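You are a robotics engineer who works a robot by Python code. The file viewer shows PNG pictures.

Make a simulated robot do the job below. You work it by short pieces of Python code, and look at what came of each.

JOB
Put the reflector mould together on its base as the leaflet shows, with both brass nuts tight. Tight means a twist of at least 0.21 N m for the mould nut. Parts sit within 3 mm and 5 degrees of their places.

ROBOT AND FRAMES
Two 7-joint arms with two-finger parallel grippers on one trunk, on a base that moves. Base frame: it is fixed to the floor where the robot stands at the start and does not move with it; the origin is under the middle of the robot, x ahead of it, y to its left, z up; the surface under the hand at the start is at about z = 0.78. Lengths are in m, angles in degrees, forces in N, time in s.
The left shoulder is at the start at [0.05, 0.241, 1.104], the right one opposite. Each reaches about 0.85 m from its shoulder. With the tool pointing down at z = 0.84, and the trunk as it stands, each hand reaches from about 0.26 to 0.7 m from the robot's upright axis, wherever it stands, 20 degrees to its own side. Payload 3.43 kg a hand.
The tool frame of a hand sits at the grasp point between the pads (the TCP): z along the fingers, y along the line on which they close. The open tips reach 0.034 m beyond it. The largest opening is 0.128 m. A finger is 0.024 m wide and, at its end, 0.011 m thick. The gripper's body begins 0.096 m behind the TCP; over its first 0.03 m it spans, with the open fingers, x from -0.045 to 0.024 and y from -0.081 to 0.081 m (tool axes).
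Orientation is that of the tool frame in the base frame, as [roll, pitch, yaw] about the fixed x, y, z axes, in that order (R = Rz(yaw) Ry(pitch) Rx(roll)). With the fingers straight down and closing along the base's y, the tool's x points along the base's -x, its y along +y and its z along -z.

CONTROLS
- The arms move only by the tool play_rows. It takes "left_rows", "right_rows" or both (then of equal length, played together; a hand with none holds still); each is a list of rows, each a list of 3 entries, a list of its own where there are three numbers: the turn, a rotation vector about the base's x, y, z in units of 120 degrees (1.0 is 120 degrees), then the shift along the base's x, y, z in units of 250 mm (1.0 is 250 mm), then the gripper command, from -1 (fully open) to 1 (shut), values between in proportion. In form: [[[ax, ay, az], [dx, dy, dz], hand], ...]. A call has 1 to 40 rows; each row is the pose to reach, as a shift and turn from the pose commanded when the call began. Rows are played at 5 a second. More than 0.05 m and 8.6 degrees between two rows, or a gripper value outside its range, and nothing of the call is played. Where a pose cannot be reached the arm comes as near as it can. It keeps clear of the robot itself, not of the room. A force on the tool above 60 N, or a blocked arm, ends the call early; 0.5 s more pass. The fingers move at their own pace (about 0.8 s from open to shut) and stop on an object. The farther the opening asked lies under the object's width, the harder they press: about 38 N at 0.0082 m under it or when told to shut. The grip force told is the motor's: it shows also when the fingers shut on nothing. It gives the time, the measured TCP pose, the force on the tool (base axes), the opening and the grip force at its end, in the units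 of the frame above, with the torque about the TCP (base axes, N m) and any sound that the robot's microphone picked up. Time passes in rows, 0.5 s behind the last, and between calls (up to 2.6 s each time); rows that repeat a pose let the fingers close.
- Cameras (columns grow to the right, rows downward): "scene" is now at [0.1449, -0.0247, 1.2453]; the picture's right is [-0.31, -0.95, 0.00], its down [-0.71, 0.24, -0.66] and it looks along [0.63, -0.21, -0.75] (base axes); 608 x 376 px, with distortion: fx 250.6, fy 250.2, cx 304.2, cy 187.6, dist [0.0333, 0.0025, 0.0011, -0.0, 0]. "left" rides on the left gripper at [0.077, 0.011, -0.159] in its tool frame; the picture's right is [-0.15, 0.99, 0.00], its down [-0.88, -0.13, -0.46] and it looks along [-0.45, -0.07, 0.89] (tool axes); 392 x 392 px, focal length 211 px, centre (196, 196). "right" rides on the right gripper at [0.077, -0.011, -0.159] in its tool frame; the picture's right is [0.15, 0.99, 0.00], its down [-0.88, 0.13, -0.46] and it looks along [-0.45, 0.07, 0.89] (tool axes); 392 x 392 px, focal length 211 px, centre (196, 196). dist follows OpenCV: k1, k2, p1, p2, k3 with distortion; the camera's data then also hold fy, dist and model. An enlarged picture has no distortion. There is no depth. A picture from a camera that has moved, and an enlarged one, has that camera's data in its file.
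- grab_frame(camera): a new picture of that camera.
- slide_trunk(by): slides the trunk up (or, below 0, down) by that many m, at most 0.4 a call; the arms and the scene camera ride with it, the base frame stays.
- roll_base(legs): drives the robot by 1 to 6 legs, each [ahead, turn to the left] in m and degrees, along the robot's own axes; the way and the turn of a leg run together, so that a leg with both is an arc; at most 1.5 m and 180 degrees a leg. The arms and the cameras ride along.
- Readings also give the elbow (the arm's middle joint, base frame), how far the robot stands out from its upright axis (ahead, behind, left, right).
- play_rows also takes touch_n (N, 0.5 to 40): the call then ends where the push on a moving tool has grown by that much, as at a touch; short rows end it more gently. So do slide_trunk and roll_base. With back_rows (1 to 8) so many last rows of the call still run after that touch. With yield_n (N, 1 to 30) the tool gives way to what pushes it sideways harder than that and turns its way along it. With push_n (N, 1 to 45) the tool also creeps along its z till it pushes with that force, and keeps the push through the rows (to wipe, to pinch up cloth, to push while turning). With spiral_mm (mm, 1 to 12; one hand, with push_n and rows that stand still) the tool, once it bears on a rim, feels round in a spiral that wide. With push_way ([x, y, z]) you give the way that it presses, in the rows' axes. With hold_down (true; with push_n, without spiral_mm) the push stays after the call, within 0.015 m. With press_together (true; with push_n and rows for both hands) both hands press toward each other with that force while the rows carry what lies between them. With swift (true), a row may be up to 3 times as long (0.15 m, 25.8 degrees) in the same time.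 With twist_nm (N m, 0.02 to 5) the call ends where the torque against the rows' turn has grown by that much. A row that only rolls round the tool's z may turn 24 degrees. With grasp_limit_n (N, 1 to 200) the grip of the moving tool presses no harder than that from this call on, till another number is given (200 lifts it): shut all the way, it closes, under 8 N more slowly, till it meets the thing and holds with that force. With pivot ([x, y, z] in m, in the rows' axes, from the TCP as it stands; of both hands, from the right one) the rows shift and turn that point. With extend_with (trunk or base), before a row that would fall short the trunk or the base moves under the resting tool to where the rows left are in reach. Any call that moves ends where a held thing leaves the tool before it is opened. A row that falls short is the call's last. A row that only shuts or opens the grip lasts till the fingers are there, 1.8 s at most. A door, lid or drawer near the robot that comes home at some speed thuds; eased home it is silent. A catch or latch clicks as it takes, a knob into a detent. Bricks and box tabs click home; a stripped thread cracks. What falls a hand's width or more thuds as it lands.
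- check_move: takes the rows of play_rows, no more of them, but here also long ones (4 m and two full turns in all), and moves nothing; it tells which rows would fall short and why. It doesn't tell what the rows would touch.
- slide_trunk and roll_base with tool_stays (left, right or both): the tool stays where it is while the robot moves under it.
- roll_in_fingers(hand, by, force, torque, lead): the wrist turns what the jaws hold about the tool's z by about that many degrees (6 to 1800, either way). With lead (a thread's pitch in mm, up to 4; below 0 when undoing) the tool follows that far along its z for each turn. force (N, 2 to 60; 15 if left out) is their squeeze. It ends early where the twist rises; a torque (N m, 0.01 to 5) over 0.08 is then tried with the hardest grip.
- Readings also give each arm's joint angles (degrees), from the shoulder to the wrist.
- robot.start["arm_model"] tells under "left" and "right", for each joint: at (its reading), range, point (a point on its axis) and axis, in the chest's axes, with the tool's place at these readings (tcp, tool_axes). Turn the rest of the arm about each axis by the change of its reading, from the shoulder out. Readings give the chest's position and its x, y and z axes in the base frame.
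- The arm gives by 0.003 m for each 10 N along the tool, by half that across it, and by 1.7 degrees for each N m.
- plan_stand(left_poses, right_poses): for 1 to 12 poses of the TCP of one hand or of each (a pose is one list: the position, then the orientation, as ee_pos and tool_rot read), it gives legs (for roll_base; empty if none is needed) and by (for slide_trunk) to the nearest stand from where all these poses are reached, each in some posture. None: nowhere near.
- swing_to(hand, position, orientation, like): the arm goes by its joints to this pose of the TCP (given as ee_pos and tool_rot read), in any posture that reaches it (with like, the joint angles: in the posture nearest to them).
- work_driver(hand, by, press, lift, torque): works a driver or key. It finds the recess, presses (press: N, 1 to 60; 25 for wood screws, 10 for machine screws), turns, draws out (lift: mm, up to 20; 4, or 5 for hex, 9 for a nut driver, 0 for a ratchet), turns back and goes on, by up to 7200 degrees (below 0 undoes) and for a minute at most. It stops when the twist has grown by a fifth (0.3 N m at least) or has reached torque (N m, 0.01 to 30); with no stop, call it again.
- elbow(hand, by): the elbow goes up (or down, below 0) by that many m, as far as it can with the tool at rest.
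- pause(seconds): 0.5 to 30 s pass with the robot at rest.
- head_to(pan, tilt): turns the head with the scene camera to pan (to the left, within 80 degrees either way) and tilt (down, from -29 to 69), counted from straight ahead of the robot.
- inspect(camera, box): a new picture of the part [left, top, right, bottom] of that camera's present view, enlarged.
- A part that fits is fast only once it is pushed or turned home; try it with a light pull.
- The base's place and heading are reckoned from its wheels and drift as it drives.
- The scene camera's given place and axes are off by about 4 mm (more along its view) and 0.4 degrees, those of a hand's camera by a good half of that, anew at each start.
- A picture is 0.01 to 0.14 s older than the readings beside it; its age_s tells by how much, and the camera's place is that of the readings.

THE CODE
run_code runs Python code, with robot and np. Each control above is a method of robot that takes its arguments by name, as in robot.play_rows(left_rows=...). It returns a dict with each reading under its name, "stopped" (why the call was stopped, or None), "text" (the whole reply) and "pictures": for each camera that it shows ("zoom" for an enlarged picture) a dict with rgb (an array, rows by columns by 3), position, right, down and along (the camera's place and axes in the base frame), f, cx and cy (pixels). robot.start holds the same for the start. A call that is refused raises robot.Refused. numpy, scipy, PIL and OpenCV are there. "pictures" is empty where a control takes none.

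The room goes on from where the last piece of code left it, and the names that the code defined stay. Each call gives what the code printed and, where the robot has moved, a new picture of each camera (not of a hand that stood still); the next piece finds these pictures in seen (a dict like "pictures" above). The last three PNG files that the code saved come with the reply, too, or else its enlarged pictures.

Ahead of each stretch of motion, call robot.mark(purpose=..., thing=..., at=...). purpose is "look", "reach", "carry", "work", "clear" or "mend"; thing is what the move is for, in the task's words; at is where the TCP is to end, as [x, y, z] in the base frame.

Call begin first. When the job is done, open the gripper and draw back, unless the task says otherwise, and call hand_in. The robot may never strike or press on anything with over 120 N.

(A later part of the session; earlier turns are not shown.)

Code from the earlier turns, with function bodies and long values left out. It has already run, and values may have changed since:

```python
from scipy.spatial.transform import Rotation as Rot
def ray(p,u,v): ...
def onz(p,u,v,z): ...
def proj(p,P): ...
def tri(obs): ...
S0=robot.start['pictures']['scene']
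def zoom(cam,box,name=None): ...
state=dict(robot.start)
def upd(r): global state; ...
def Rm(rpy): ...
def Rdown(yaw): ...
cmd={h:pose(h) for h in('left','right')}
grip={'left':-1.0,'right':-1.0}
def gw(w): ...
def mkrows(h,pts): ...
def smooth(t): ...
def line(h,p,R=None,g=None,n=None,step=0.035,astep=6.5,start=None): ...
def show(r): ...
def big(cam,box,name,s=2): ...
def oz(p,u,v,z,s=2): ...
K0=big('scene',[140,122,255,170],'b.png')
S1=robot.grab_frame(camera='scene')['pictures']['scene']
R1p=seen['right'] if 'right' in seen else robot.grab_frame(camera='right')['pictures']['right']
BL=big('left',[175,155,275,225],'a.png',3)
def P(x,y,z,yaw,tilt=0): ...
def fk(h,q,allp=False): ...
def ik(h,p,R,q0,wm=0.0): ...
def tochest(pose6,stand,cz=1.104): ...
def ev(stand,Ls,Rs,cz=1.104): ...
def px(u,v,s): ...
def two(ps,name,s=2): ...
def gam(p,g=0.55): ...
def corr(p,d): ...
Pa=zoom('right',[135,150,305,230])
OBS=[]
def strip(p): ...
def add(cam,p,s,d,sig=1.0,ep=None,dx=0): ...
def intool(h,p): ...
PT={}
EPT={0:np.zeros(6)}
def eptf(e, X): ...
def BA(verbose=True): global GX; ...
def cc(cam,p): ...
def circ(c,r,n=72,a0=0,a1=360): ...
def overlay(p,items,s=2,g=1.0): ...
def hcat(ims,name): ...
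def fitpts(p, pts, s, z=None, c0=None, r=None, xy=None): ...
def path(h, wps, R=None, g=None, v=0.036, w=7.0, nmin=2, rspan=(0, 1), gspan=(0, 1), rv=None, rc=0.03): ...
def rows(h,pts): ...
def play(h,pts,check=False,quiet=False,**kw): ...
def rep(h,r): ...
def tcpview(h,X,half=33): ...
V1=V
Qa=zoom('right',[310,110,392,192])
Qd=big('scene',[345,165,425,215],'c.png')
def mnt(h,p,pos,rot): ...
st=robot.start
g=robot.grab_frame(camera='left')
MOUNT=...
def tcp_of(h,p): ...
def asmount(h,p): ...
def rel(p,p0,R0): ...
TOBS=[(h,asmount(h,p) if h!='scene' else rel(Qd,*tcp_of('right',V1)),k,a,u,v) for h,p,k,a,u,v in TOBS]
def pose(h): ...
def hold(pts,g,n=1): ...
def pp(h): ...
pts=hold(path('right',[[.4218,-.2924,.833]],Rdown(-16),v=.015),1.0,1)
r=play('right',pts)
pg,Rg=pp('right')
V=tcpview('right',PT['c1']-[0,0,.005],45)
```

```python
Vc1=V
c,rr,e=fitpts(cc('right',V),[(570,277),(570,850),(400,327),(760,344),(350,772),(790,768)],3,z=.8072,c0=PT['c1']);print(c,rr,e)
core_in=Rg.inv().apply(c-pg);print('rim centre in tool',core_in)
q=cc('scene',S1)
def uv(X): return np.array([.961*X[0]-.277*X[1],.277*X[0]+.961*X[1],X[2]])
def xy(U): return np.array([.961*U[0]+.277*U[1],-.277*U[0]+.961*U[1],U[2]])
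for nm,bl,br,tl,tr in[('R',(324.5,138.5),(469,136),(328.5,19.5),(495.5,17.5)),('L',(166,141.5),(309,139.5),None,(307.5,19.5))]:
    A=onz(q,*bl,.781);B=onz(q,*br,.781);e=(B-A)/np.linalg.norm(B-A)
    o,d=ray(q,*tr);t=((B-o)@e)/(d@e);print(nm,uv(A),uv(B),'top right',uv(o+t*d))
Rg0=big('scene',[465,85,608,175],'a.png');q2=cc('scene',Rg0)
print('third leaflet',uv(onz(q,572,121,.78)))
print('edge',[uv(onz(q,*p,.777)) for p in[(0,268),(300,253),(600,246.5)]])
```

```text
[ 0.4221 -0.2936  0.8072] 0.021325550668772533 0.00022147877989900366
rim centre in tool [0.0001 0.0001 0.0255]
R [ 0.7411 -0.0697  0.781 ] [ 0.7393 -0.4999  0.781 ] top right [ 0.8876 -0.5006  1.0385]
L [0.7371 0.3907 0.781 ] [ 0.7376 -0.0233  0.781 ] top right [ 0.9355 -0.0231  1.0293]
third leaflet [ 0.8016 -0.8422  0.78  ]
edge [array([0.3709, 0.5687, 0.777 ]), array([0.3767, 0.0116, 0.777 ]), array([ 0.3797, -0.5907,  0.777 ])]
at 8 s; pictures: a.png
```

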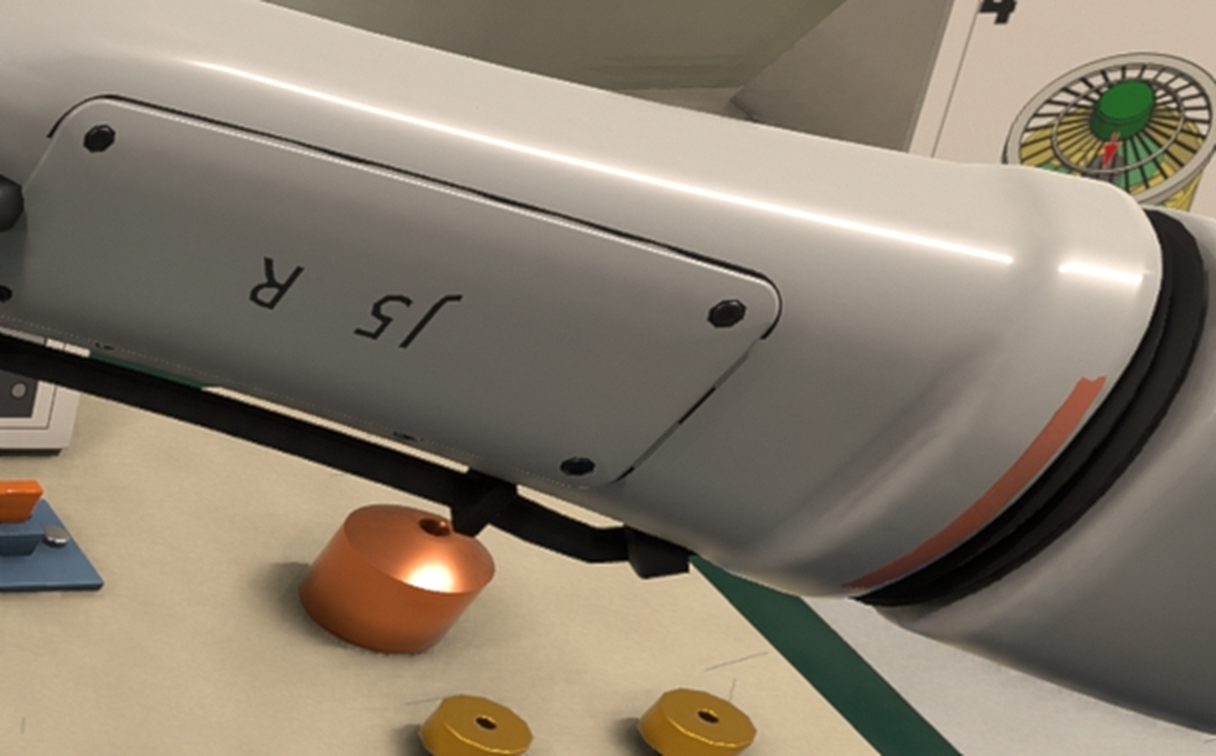

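```python
ring0=onz(q,487,118.5,.788);core2=onz(cc('scene',Rg0),*px(435,527,2),.815);print(uv(ring0),ring0,core2)
def PT_(tip,yaw,tilt):
    R=Rdown(yaw)*Rot.from_euler('y',-tilt,degrees=True);return list(np.array(tip)-R.apply([0,0,.034]))+list(R.as_euler('xyz',degrees=True))
Ld=dict(base=P(.551,.134,.845,-16),thin=P(.54,.211,.87,-16),thick=P(.77,.18,.86,-16),thickUp=P(.77,.18,.92,-16),bush=P(.72,.03,.84,-16),nutL=P(.728,.259,.815,-16),up=P(.484,-.136,.83,-16),up2=P(.551,.134,.93,74))
Rd=dict(pl=P(.5605,.169,.84,44),plUp=P(.5605,.169,.92,44),pr=P(.541,.1,.84,44),core2=P(*core2[:2],.833,-16),nutM=P(.603,-.303,.815,-16),ring10=PT_([*ring0[:2],.782],-45,10),ring15=PT_([*ring0[:2],.782],-45,15),ringP=PT_([.551,.134,.84],40,15),nutP=P(.502,.074,.87,20))
def chk(h,ps,stand):
    x,y,hd=stand;Rz=Rot.from_euler('z',hd,degrees=True)
    p=Rz.inv().apply(np.array(ps[:3])-[x,y,0]);R=Rz.inv()*Rm(ps[3:])
    cmd[h]=pose(h);return robot.check_move(**{h+'_rows':mkrows(h,[(p,R,grip[h])])})['text']
for st in[(0.19,-0.02,0),(0.185,-0.03,3),(0.18,0,0)]:
    print(st,'u',uv([st[0],st[1],0])[0]);ev(st,Ld,Rd)
st=(0.19,-0.02,0)
for n,ps in Ld.items(): print(n,chk('left',ps,st)[:200])
for n,ps in Rd.items(): print(n,chk('right',ps,st)[:200])
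```

```text
[ 0.8159 -0.5876  0.788 ] [ 0.6211 -0.7905  0.788 ] [ 0.4666 -0.7091  0.815 ]
(0.19, -0.02, 0) u 0.18813
  left base [  95.   44. -100.  124.   89.  -82.   63.] err 0.0 0.0
  left thin [  99.   60. -100.  129.   92.  -86.   52.] err 0.0 0.0
  left thick [ 93.  28. -97.  67.  94. -86.  22.] err 0.0 0.0
  left thickUp [ 99.  28. -96.  66.  98. -91.  22.] err 0.0 0.0
  left bush [ 92.  13. -99.  72.  95. -83.  42.] err 0.0 0.0
  left nutL [ 87.  44. -96.  80.  89. -82.  21.] err 0.0 0.0
  left up [ 91.  -9. -98.  97.  90. -82.  89.] err 0.0 0.0
  left up2 [ 116.   43. -106.  122.  107.  -82.  150.] err 0.0 0.0
  right pl [  87.  -22.  -92.   65.  -93.   88. -138.] err 0.0 0.0
  right plUp [  99.  -22.  -90.   64.  -80.   90. -139.] err 0.0 0.0
  right pr [  89.   -8.  -94.   87.  -91.   86. -130.] err 0.0 0.0
  right core2 [  61.  103.  -76.   87.  -90.   75. -172.] err 11.8 9.7
  right nutM [  79.   62.  -86.  113.  -97.   86. -112.] err 0.0 0.0
  right ring10 [  78.   70.  -84.   32.  -90.   72. -172.] err 3.9 2.1
  right ring15 [  70.   74.  -73.   40.  -94.   69. -169.] err 0.0 0.0
  right ringP [  91.   -6.  -91.   97. -103.   82. -116.] err 0.0 0.0
  right nutP [ 94.  -3. -93.  99. -86.  86. -97.] err 0.0 0.0
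(0.185, -0.03, 3) u 0.186095
  left base [  95.   41. -100.  120.   90.  -82.   59.] err 0.0 0.0
  left thin [  99.   57. -100.  125.   93.  -85.   48.] err 0.0 0.0
  left thick [ 91.  23. -94.  60.  93. -87.  18.] err 0.0 0.0
  left thickUp [ 100.   22. -100.   59.  101.  -90.   17.] err 0.0 0.0
  left bush [ 91.   9. -98.  67.  94. -84.  38.] err 0.0 0.0
  left nutL [ 87.  38. -95.  74.  90. -83.  17.] err 0.0 0.0
  left up [ 91.  -9. -97.  96.  90. -82.  86.] err 0.0 0.0
  left up2 [ 114.   40. -105.  119.  106.  -82.  146.] err 0.0 0.0
  right pl [  87.  -20.  -92.   64.  -92.   88. -137.] err 0.0 0.0
  right plUp [  99.  -20.  -91.   63.  -81.   91. -138.] err 0.0 0.0
  right pr [  89.   -6.  -94.   87.  -91.   86. -128.] err 0.0 0.0
  right core2 [  68.  107.  -83.   89.  -90.   76. -172.] err 11.0 9.0
  right nutM [  78.   65.  -85.  115.  -98.   86. -110.] err 0.0 0.0
  right ring10 [  74.   74.  -80.   34.  -90.   73. -172.] err 1.3 0.7
  right ring15 [  64.   80.  -71.   46.  -93.   68. -166.] err 0.0 0.0
  right ringP [  91.   -5.  -92.   97. -103.   82. -115.] err 0.0 0.0
  right nutP [ 94.  -2. -93.  99. -86.  86. -96.] err 0.0 0.0
(0.18, 0, 0) u 0.17298
  left base [  95.   40. -100.  120.   90.  -82.   64.] err 0.0 0.0
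  left thin [  99.   56. -100.  126.   93.  -85.   54.] err 0.0 0.0
  left thick [ 91.  24. -93.  62.  92. -88.  22.] err 0.0 0.0
  left thickUp [ 98.  23. -95.  61.  97. -92.  21.] err 0.0 0.0
  left bush [ 91.   9. -97.  66.  94. -84.  41.] err 0.0 0.0
  left nutL [ 87.  40. -96.  77.  90. -82.  22.] err 0.0 0.0
  left up [ 90. -12. -97.  91.  90. -83.  87.] err 0.0 0.0
  left up2 [ 116.   38. -106.  119.  108.  -81.  150.] err 0.0 0.0
  right pl [  87.  -18.  -92.   68.  -92.   88. -138.] err 0.0 0.0
  right plUp [  99.  -18.  -91.   68.  -80.   90. -139.] err 0.0 0.0
  right pr [  89.   -4.  -94.   89.  -91.   86. -131.] err 0.0 0.0
  right core2 [  53.  101.  -69.   83.  -90.   74. -172.] err 14.5 11.8
  right nutM [  78.   63.  -86.  110.  -97.   86. -117.] err 0.0 0.0
  right ring10 [  79.   68.  -86.   28.  -90.   69. -172.] err 10.7 5.4
  right ring15 [  77.   71.  -84.   32.  -90.   66. -172.] err 4.2 2.2
  right ringP [  91.   -2.  -91.   99. -103.   81. -117.] err 0.0 0.0
  right nutP [ 94.   0. -94. 102. -86.  86. -99.] err 0.0 0.0
base every row is in reach
thin every row is in reach
thick every row is in reach
thickUp every row is in reach
bush every row is in reach
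nutL every row is in reach
up every row is in reach
up2 every row is in reach
pl right hand would fall short: row 1 (row 1: the arm would meet the robot's body; short by 0.021 m and 3.0 degrees; no clear posture reaches the last pose from here; it does with the tool turned by [11.
plUp right hand would fall short: row 1 (row 1: the arm would meet the other arm; short by 0.211 m and 26.0 degrees; no clear posture reaches the last pose from here; it does with the tool turned by [22.0,
pr every row is in reach
core2 right hand would fall short: row 1 (row 1: joint 7 at its end (1 is at the shoulder); short by 0.08 m and 0.0 degrees; another posture of the arm reaches the last pose; with extend_with the robot look
nutM every row is in reach
ring10 right hand would fall short: row 1 (row 1: joint 7 at its end (1 is at the shoulder); short by 0.019 m and 1.0 degrees; another posture of the arm reaches the last pose; with extend_with the robot loo
ring15 every row is in reach
ringP right hand would fall short: row 1 (row 1: the arm would meet the other arm; short by 0.14 m and 18.0 degrees; another posture of the arm reaches the last pose; with extend_with the robot looks for a 
nutP right hand would fall short: row 1 (row 1: the arm would meet the other arm; short by 0.115 m and 10.0 degrees; another posture of the arm reaches the last pose; with extend_with the robot looks for a
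at 8 s; pictures: scene
```

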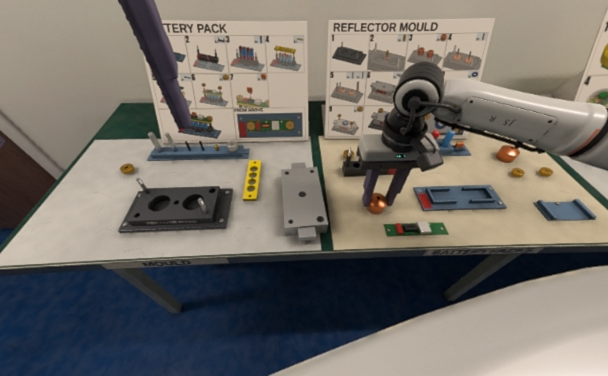

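```python
Rd['core2']=P(*core2[:2],.833,20);Rd['ring15']=PT_([*ring0[:2],.782],-40,15);Rd['ring20']=PT_([*ring0[:2],.782],-40,20)
for st in[(0.19,-0.01,4),(0.19,0.0,6),(0.19,-0.02,6),(0.19,0.01,8),(0.185,-0.02,9),(0.17,0.0,3)]:
    print(st,'u',uv([st[0],st[1],0])[0])
    for h,D,ns in(('right',Rd,('pl','ring15','ring20','core2')),('left',Ld,('thick','thickUp','up'))):
        for n in ns:
            p,R=tochest(D[n],st);qq,e,a=ik(h,p,R,np.array(state[h+'_joint angles']),wm=.5)
            t=chk(h,D[n],st);print('   ',n,np.round(qq),'ok' if t.startswith('every') else t[37:130])
```

```text
(0.19, -0.01, 4) u 0.18536
    pl [  88.  -14.  -93.   72.  -92.   87. -133.] ok
    ring15 [  63.   83.  -72.   45.  -90.   65. -172.] ow 1: joint 7 at its end (1 is at the shoulder); short by 0.026 m and 1.0 degrees; another po
    ring20 [  39.   86.  -48.   50.  -90.   61. -172.] ok
    core2 [ -47.  136.  -61.   75. -148.  -52. -105.] ow 1: joint 7 at its end (1 is at the shoulder); short by 0.214 m and 15.0 degrees; another p
    thick [ 93.  19. -99.  59.  97. -85.  20.] ok
    thickUp [ 98.  19. -96.  58.  98. -92.  19.] ok
    up [ 89. -14. -96.  91.  89. -84.  86.] ok
(0.19, 0.0, 6) u 0.18259
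    pl [  88.  -10.  -93.   77.  -91.   87. -131.] ok
    ring15 [  50.   85.  -59.   45.  -90.   64. -172.] ow 1: joint 7 at its end (1 is at the shoulder); short by 0.047 m and 3.0 degrees; another po
    ring20 [   1.   87.  -10.   50.  -90.   60. -172.] ow 1: joint 7 at its end (1 is at the shoulder); short by 0.02 m and 1.0 degrees; another pos
    core2 [ -47.  133.  -65.   72. -147.  -54. -106.] ow 1: joint 7 at its end (1 is at the shoulder); short by 0.231 m and 14.0 degrees; another p
    thick [ 92.  14. -96.  55.  95. -86.  19.] ok
    thickUp [ 100.   14. -100.   54.  102.  -90.   18.] ok
    up [ 88. -18. -95.  88.  88. -85.  84.] w 1: the arm would meet the robot's body; short by 0.012 m and 1.0 degrees; the last pose is 
(0.19, -0.02, 6) u 0.18813
    pl [  88.  -14.  -93.   72.  -92.   87. -132.] ok
    ring15 [  38.   86.  -46.   48.  -90.   66. -172.] ow 1: joint 7 at its end (1 is at the shoulder); short by 0.014 m and 0.0 degrees; another po
    ring20 [  61.   91.  -77.   55.  -83.   57. -170.] ok
    core2 [ -45.  136.  -65.   78. -147.  -51. -107.] ow 1: joint 7 at its end (1 is at the shoulder); short by 0.214 m and 14.0 degrees; another p
    thick [ 91.  17. -93.  56.  92. -88.  17.] ok
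    thickUp [ 98.  16. -96.  55.  98. -92.  16.] ok
    up [ 89. -14. -96.  92.  89. -84.  84.] ok
(0.19, 0.01, 8) u 0.17982
    pl [  89.   -5.  -94.   82.  -91.   86. -128.] ok
    ring15 [  17.   87.  -28.   44.  -90.   63. -172.] ow 1: joint 7 at its end (1 is at the shoulder); short by 0.064 m and 4.0 degrees; another po
    ring20 [ 136.   94. -147.   49.  -89.   58. -172.] ow 1: joint 7 at its end (1 is at the shoulder); short by 0.041 m and 3.0 degrees; another po
    core2 [ -46.  129.  -68.   69. -146.  -56. -107.] ow 1: joint 7 at its end (1 is at the shoulder); short by 0.248 m and 14.0 degrees; another p
    thick [ 92.   9. -96.  50.  95. -87.  17.] ok
    thickUp [  99.    8. -100.   49.  102.  -90.   16.] ok
    up [ 86. -22. -94.  83.  87. -87.  81.] w 1: the arm would meet the robot's body; short by 0.036 m and 2.0 degrees; no clear posture 
(0.185, -0.02, 9) u 0.183325
    pl [  88.  -10.  -93.   75.  -91.   87. -131.] ok
    ring15 [ 135.   92. -147.   49.  -86.   64. -172.] ow 1: joint 7 at its end (1 is at the shoulder); short by 0.024 m and 1.0 degrees; another po
    ring20 [  67.   95.  -87.   55.  -80.   55. -171.] ok
    core2 [ -43.  133.  -69.   78. -145.  -52. -109.] ow 1: joint 7 at its end (1 is at the shoulder); short by 0.226 m and 13.0 degrees; another p
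    thick [ 92.   9. -98.  47.  97. -86.  12.] ok
    thickUp [ 99.   9. -99.  46. 101. -91.  11.] ok
    up [ 88. -17. -96.  89.  88. -85.  81.] ok
(0.17, 0.0, 3) u 0.16337000000000002
    pl [  87.  -14.  -92.   70.  -92.   87. -137.] ok
    ring15 [  74.   77.  -83.   39.  -90.   64. -172.] ow 1: joint 7 at its end (1 is at the shoulder); short by 0.049 m and 3.0 degrees; the last p
    ring20 [  67.   80.  -76.   43.  -90.   60. -172.] ow 1: joint 7 at its end (1 is at the shoulder); short by 0.023 m and 1.0 degrees; another po
    core2 [ -52.  136.  -58.   68. -148.  -55. -101.] ow 1: joint 7 at its end (1 is at the shoulder); short by 0.215 m and 15.0 degrees; another p
    thick [ 90.  16. -92.  52.  92. -88.  17.] ok
    thickUp [  99.   15. -100.   51.  102.  -90.   16.] ok
    up [ 89. -15. -96.  87.  89. -84.  82.] ok
at 8 s; pictures: scene
```

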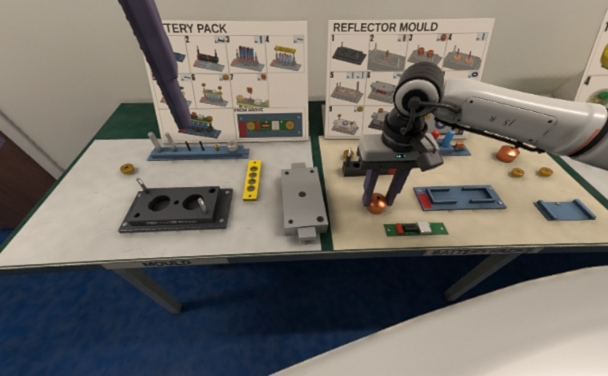

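```python
Rd['core2']=P(*core2[:2],.833,-60);Rd['ring15']=PT_([*ring0[:2],.782],-55,15);Rd['ring20']=PT_([*ring0[:2],.782],-55,20);Rd['up']=P(.484,-.136,.83,-16);Rd['up2']=P(.551,.134,.87,74)
for st in[(0.195,0.005,2),(0.195,0.007,3),(0.195,-0.012,3),(0.19,-0.02,4)]:
    print(st,'u',uv([st[0],st[1],0])[0])
    for h,D,ns in(('right',Rd,('pl','ring15','ring20','core2','up','up2')),('left',Ld,('thick','up'))):
        for n in ns:
            p,R=tochest(D[n],st);qq,e,a=ik(h,p,R,np.array(state[h+'_joint angles']),wm=.5)
            t=chk(h,D[n],st);print('   ',n,np.round(qq),'ok' if t.startswith('every') else t[37:130])
```

```text
(0.195, 0.005, 2) u 0.18601
    pl [  88.  -14.  -93.   75.  -92.   87. -133.] ok
    ring15 [  71.   72.  -73.   30.  -95.   70. -166.] ok
    ring20 [  64.   80.  -72.   45.  -96.   63. -156.] ok
    core2 [  67.  102.  -82.   70.  -81.   79. -150.] ok
    up [ 85.  46. -95. 139. -98.  87. -69.] ok
    up2 [  92.   -7.  -92.   86.  -87.   88. -159.] ow 1: the arm would meet the other arm; short by 0.135 m and 28.0 degrees; the last pose is i
    thick [ 91.  22. -93.  64.  92. -88.  24.] ok
    up [ 89. -15. -96.  90.  89. -84.  87.] ok
(0.195, 0.007, 3) u 0.185456
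    pl [  88.  -12.  -93.   77.  -91.   87. -132.] ok
    ring15 [  70.   74.  -72.   29.  -95.   70. -166.] ok
    ring20 [  63.   81.  -72.   45.  -95.   63. -157.] ok
    core2 [  69.  104.  -83.   70.  -80.   78. -151.] ok
    up [ 85.  48. -94. 140. -98.  87. -69.] ok
    up2 [  93.   -5.  -92.   87.  -87.   88. -158.] ow 1: the arm would meet the other arm; short by 0.127 m and 27.0 degrees; another posture of
    thick [ 92.  20. -95.  62.  93. -87.  23.] ok
    up [ 88. -16. -96.  89.  89. -85.  87.] ok
(0.195, -0.012, 3) u 0.190719
    pl [  87.  -16.  -92.   72.  -92.   88. -133.] ok
    ring15 [  66.   79.  -72.   42.  -95.   69. -159.] ok
    ring20 [  62.   85.  -72.   53.  -96.   62. -151.] ok
    core2 [  68.  106.  -83.   76.  -81.   78. -147.] ok
    up [ 86.  43. -95. 138. -98.  87. -66.] ok
    up2 [  92.   -9.  -92.   83.  -87.   88. -159.] ow 1: the arm would meet the other arm; short by 0.145 m and 30.0 degrees; the last pose is i
    thick [ 91.  23. -93.  63.  92. -88.  22.] ok
    up [ 90. -13. -97.  94.  89. -83.  88.] ok
(0.19, -0.02, 4) u 0.18813
    pl [  87.  -16.  -92.   69.  -92.   88. -134.] ok
    ring15 [  64.   81.  -71.   45.  -94.   69. -156.] ok
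    ring20 [  61.   86.  -73.   56.  -95.   62. -149.] ok
    core2 [  67.  107.  -83.   78.  -80.   77. -146.] ok
    up [ 86.  43. -95. 137. -98.  87. -65.] ok
    up2 [  92.   -9.  -92.   81.  -88.   88. -160.] ow 1: the arm would meet the other arm; short by 0.143 m and 29.0 degrees; the last pose is i
    thick [ 91.  21. -94.  60.  92. -88.  19.] ok
    up [ 90. -12. -97.  94.  89. -83.  86.] ok
at 8 s; pictures: scene
```

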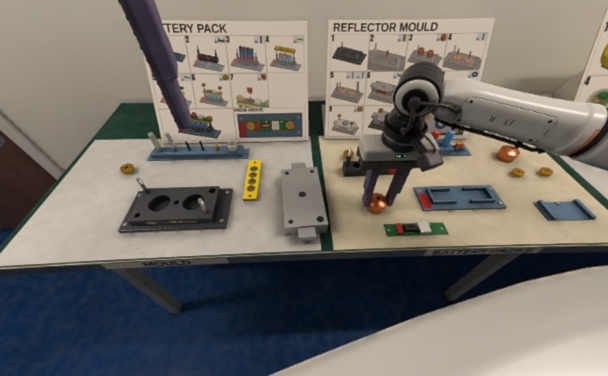

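```python
robot.mark(purpose='carry',thing='copper core',at=[.37,-.28,.97])
r=play('right',path('right',[[.422,-.294,.90],[.37,-.28,.97]]),check=True)
assert r['right_width']>0.038
robot.mark(purpose='reach',thing='brass pin',at=[.56,.10,1.15])
r=upd(robot.roll_base(legs=[[0.197,2.0]]));print(r['text'])
robot.mark(purpose='look',thing='mould base',at=list(r['left_ee_pos']))
r=upd(robot.head_to(pan=10,tilt=56))
```

```text
t 10.1 right [0.3694, -0.2806, 0.9699] [-180.0, -0.2, 164.1] F [0.7, 0.0, -3.3] T [-0.04, -0.03, 0.01] w 0.0411 gf 37.9 q [87.9, 63.8, -67.0, 120.5, -79.5, 108.7, -105.9] stop: None
clock: 11.9
left_ee_pos: [0.5579, 0.1016, 1.1498]
left_tool_rot: [-179.9, 0.0, -178.2]
left_force: [-0.1, 0.1, -0.3]
left_wrist_torque: [0.0, 0.0, -0.04]
left_width: 0.1278
left_grip_force: 0.1
left_joint angles: [120.6, 24.3, -74.9, 93.3, 122.1, -113.4, 79.7]
left_elbow: [0.4831, 0.3612, 1.2566]
right_ee_pos: [0.5743, -0.2662, 0.9689]
right_tool_rot: [-180.0, -0.2, 166.0]
right_force: [-0.5, 0.1, -4.1]
right_wrist_torque: [0.01, 0.01, 0.0]
right_width: 0.0411
right_grip_force: 38.3
right_joint angles: [87.8, 63.8, -67.0, 120.5, -79.6, 108.6, -105.9]
right_elbow: [0.4184, -0.5018, 1.1068]
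trunk travel left (down, up): [-0.276, 0.125]
robot x, y, heading: [0.1987, -0.0002, 2.2]
stands out: [0.417, 0.28, 0.416, 0.579]
chest position: [0.1984, 0.0027, 1.1039]
chest axes: [[0.9995, 0.0326, -0.0005], [-0.0326, 0.9995, 0.0002], [0.0005, -0.0001, 1.0]]
head pan, tilt: [-18.2, 48.8]
at 13 s; pictures: scene, right, left
```

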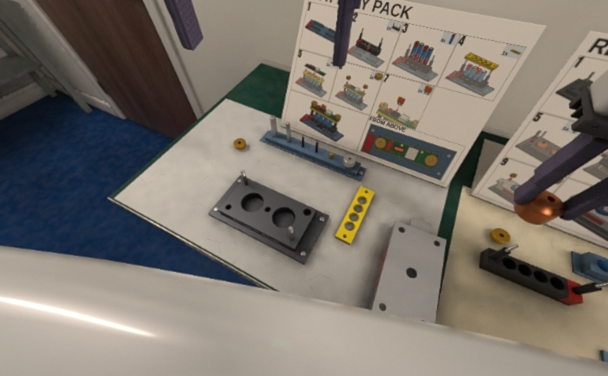

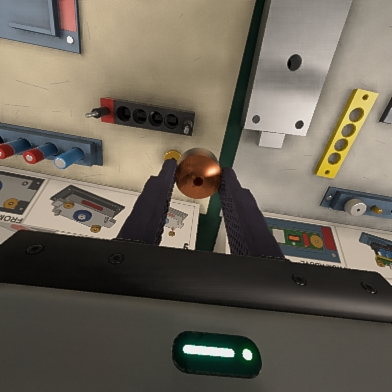

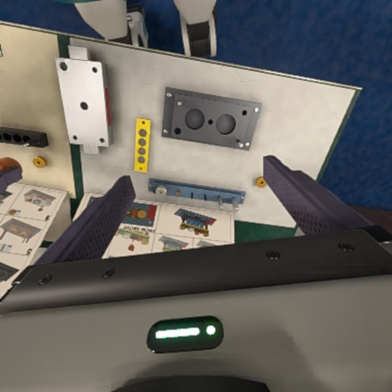

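```python
EP=1;EPT[1]=np.zeros(6)
B1s=big('scene',[203,170,333,262],'a.png');B1l=zoom('left',[158,65,268,175]);two([B1l],'b.png',3)
K1s=big('scene',[252,110,372,184],'c.png')
```

```text
at 13 s; pictures: a.png, b.png, c.png
```

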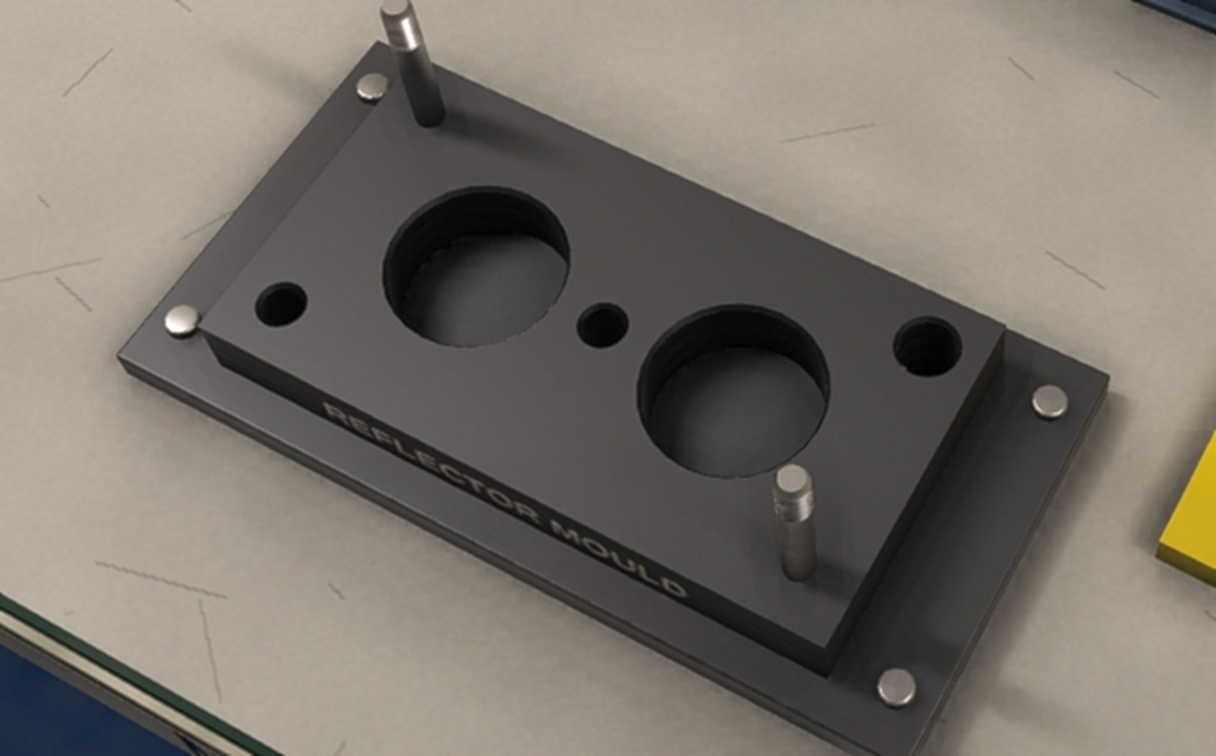

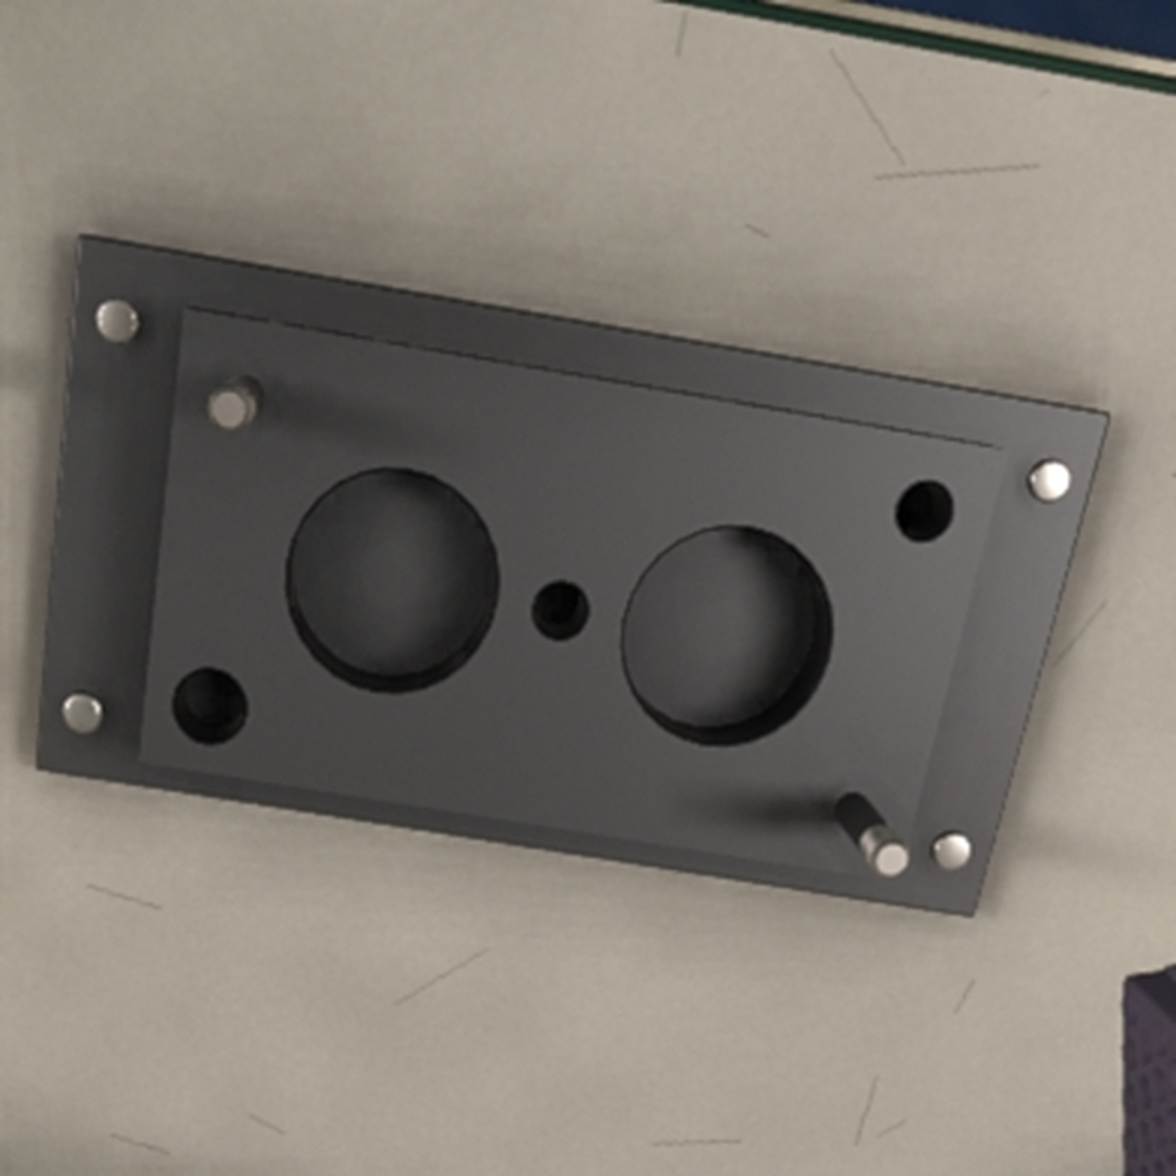

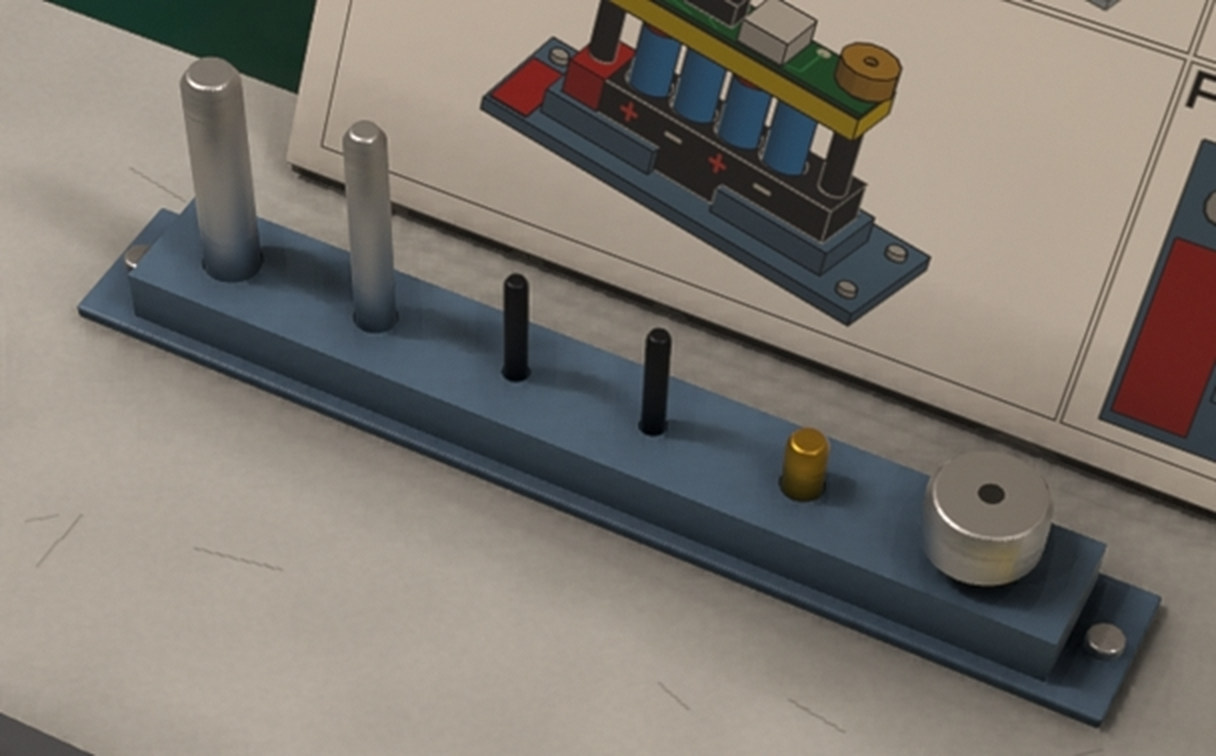

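```python
K1l=zoom('left',[140,135,255,250]);two([K1l],'a.png',3)
U1l=zoom('left',[45,45,160,160]);U1r=zoom('right',[235,40,385,190]);two([U1l,U1r],'b.png',2)
U1s=big('scene',[325,180,455,320],'c.png')
```

```text
at 13 s; pictures: a.png, b.png, c.png
```

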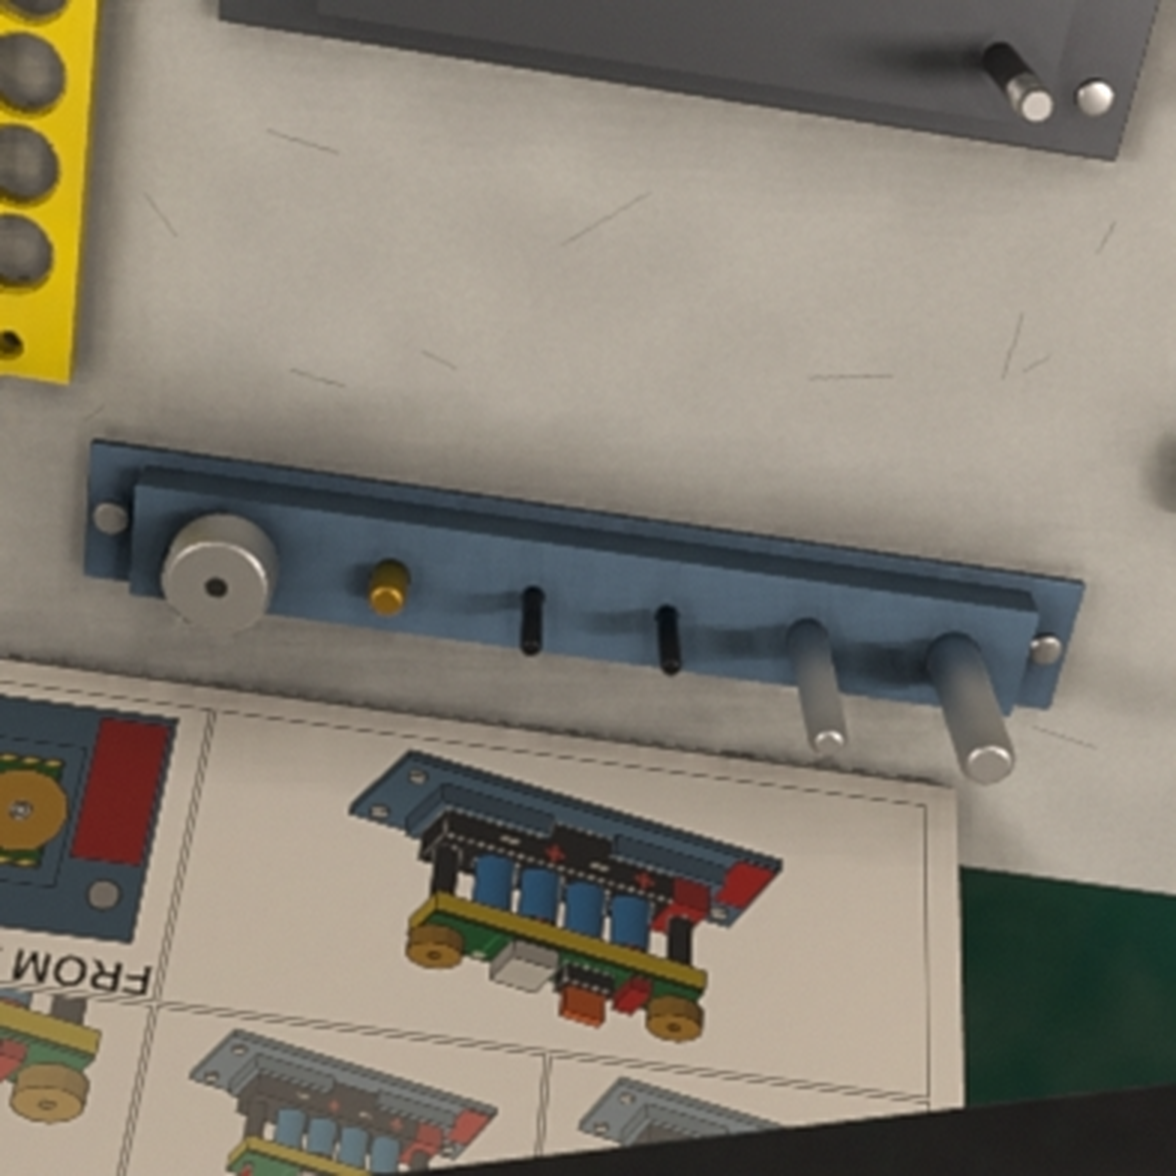

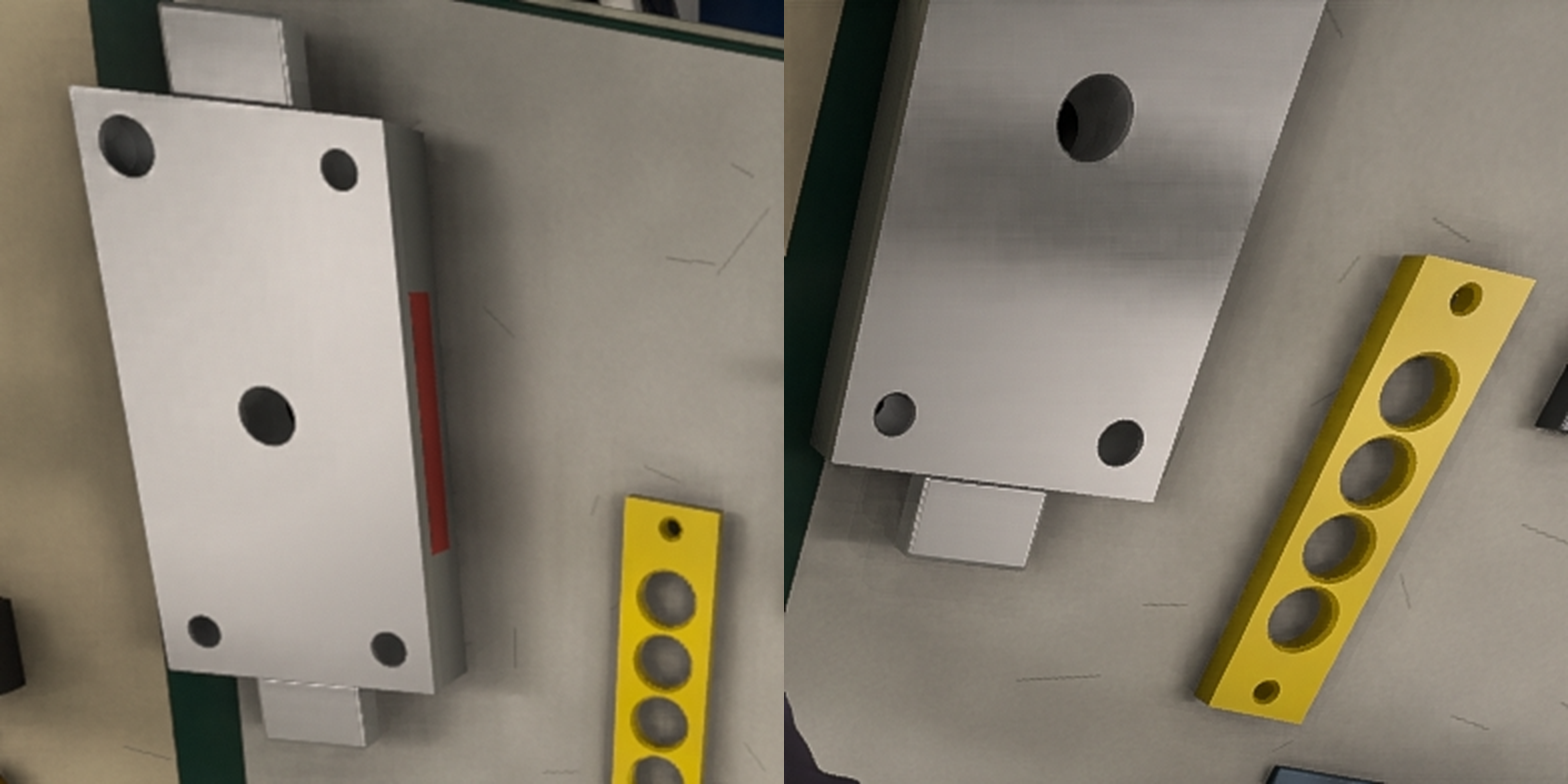

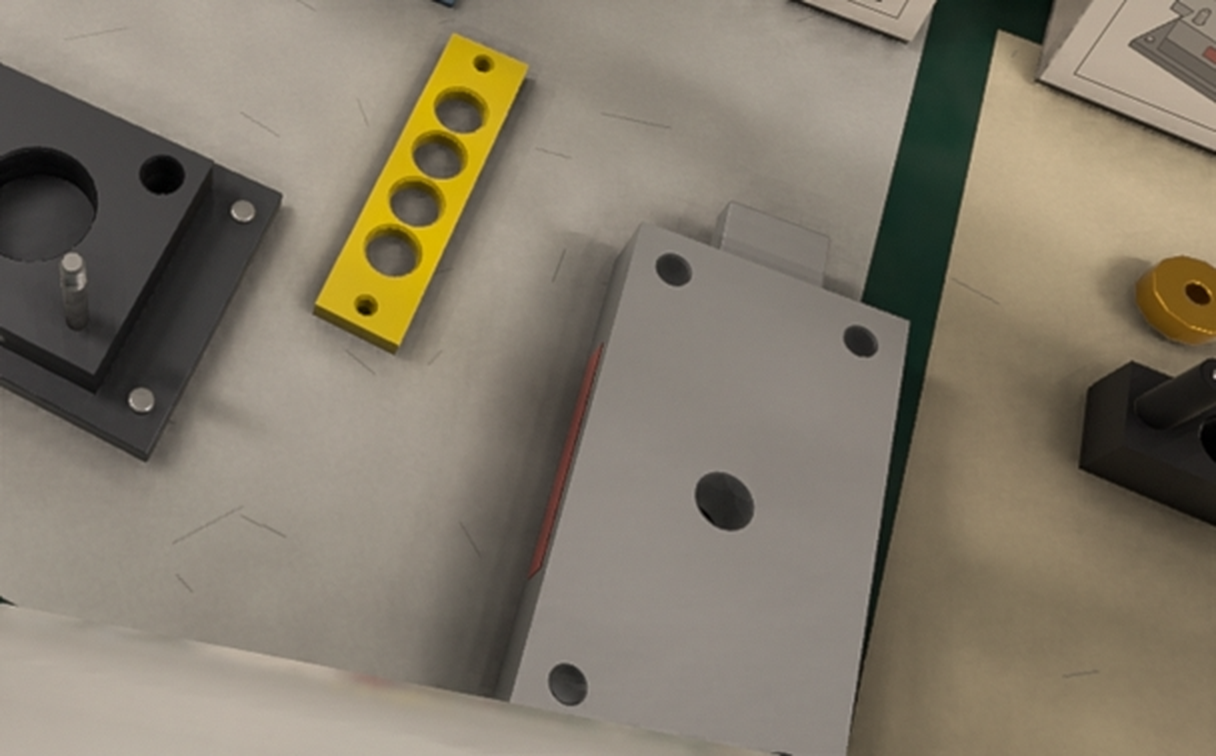

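```python
add('scene',B1s,2,dict(thin=(281,303),cen=(602,325),thick=(927,346),pl=(477,266),pr=(734,391),sBL=(395,6),sFR=(792,477),scFL=(181,319),scBL=(372,85),scBR=(1050,400),scFR=(896,686)))
add('left',B1l,3,dict(thin=(924,510),cen=(560,610),thick=(210,706),pl=(727,635),pr=(392,580),sBL=(890,859),sFR=(229,408),scFL=(1050,480),scBL=(952,851),scBR=(82,712),scFR=(117,320)),.7)
add('scene',K1s,2,dict(tThick=(209,72),tThin=(364,131),tB1=(516,279),tB2=(659,333),tBr=(808,439),tBush=(991,493),rkR=(1106,638)))
add('left',K1l,3,dict(tThick=(989,763),tThin=(829,741),tB1=(671,667),tB2=(532,648),tBr=(386,599),tBush=(216,587),rkR=(110,518)),.7)
add('scene',K0,2,dict(tThick=(105,238),tThin=(276,236),tB1=(479,326),tB2=(627,323),tBr=(799,365),tBush=(965,345)),ep=0)
add('left',U1l,2,dict(Ubig=(126,146),Unl=(339,169),Ucen=(267,416),Ufr=(204,631),Ufl=(388,649),yN=(671,528),y1=(667,599)))
add('right',U1r,2,dict(Ucen=(1095,117),Ufr=(894,414),Ufl=(1121,442),yN=(1465,298),y1=(1419,391),yF=(1266,691)),dx=784)
add('scene',U1s,2,dict(Ufl=(673,269),Ufr=(860,340),Ucen=(724,501),Unl=(568,684),yN=(366,304),y1=(392,250),yF=(482,63),nM=(1198,292)))
OBS=[o for o in OBS if o[2] not in('c1',) or o[6]==0]
BA()
for n in PT: print(n,PT[n])
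q=cc('scene',K1s)
for n,(u,v) in dict(tThick=(232,262),tThin=(376,317),tB1=(515,372),tB2=(653,425),tBr=(802,484)).items():
    o,d=ray(q,*px(u,v,2));t=((PT[n]-o)[:2]@d[:2])/(d[:2]@d[:2]);print(n,'foot',o+t*d)
```

```text
left [ 0.0094 -0.1248  2.4088] [ 0.2058 -0.0494 -0.0184]
right [-1.8533  0.0411  9.9536] [-0.1844 -0.1508 -0.2468]
scene [ 7.1914  2.4711 -4.8231] [-0.0445 -0.2992 -0.3034]
grip geo [ 0.0115  0.0343  0.0216 -0.1016  0.0296  0.054 ] rms 0.8714076282320977 {0: array([-1.6596,  1.2741, -0.0084, -0.0394, -0.0547, -0.0478])}
   ('right', 's2', 0) [0.7415 2.5546]
   ('right', 'Ufl', 0) [1.4755 2.0368]
   ('right', 'Ucen', 0) [1.2179 2.2209]
   ('right', 'Ucen', 1) [ 2.1428 -1.628 ]
   ('scene', 'Ufr', 1) [2.3079 1.1764]
   ('right', 'tip', (np.float64(-1.0), -1, 0.064)) [-0.5148 -3.8843]
   ('left', 'tip', (np.float64(-1.0), -1, 0.064)) [0.1612 3.6266]
Ubig [ 0.411  -0.1524  0.8119]
Ucen [ 0.4867 -0.1369  0.8118]
Ufl [ 0.5626 -0.1214  0.8115]
Ufr [ 0.55   -0.1824  0.8104]
Unl [ 0.4245 -0.0922  0.8106]
bFL [ 0.433  -0.419   0.7855]
bFR [ 0.3905 -0.5848  0.7821]
bNR [ 0.348  -0.5729  0.7824]
c1 [ 0.4238 -0.2939  0.814 ]
cen [0.5511 0.1328 0.81  ]
pcbL [ 0.3595 -0.2933  0.7794]
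pcbR [ 0.3286 -0.405   0.7793]
pl [0.5602 0.1675 0.8098]
pr [0.5413 0.0982 0.8095]
rkR [ 0.6985 -0.0398  0.7874]
s1 [ 0.3994 -0.3252  0.7779]
s2 [ 0.3997 -0.3039  0.7784]
sBL [0.5997 0.1925 0.8553]
sFR [0.5029 0.0725 0.8548]
scBR [0.5631 0.0262 0.7923]
scFL [0.539  0.2393 0.7934]
scFR [0.4865 0.0472 0.7919]
thick [0.5622 0.0565 0.8097]
thin [0.5401 0.2093 0.8101]
y1 [ 0.5612 -0.0294  0.7875]
yF [ 0.6494 -0.0552  0.7877]
yN [ 0.5381 -0.0227  0.7875]
scBL [0.6152 0.2176 0.795 ]
tB1 [0.7379 0.1037 0.8292]
tB2 [0.7292 0.0694 0.8283]
tBr [0.7181 0.0328 0.8143]
tBush [ 0.7076 -0.0084  0.8187]
tThick [0.7569 0.1778 0.8588]
tThin [0.7471 0.1398 0.8576]
tThick foot [0.7566 0.1784 0.8009]
tThin foot [0.747  0.1402 0.8003]
tB1 foot [0.7378 0.1043 0.7991]
tB2 foot [0.7291 0.0698 0.7984]
tBr foot [0.7181 0.0333 0.7991]
at 13 s; pictures: none, as the robot has not moved
```

```python
t=PT['tBr']
robot.mark(purpose='reach',thing='brass pin',at=[t[0],t[1],t[2]+.025])
pts=path('left',[[t[0],t[1],0.95],[t[0],t[1],t[2]+.034+.013]],Rdown(-16),gw(0.022),rc=.06,gspan=(0,.8),rspan=(0,.85))
r=play('left',pts,check=True);pp('left')
Va=tcpview('left',t,40);Sa=tcpview('scene',t,26)
overlay(cc('left',Va),[circ(t,.0045,24),circ(PT['tBush'],.003,24),circ(PT['tB2'],.003,24)],3).save('a.png')
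overlay(cc('scene',Sa),[circ(t,.0045,24)],2).save('b.png')
```

```text
t 16.4 left [0.7181, 0.0336, 0.8586] [179.9, 0.0, 164.0] F [0.5, 0.0, -0.4] T [0.04, 0.0, 0.06] w 0.022 gf 0.1 q [95.3, 8.0, -100.2, 70.2, 98.0, -83.1, 43.4] stop: None
left TCP [0.7184 0.0337 0.8585] [179.8465  -0.0226 164.0772]
at 16 s; pictures: scene, left, a.png, b.png
```

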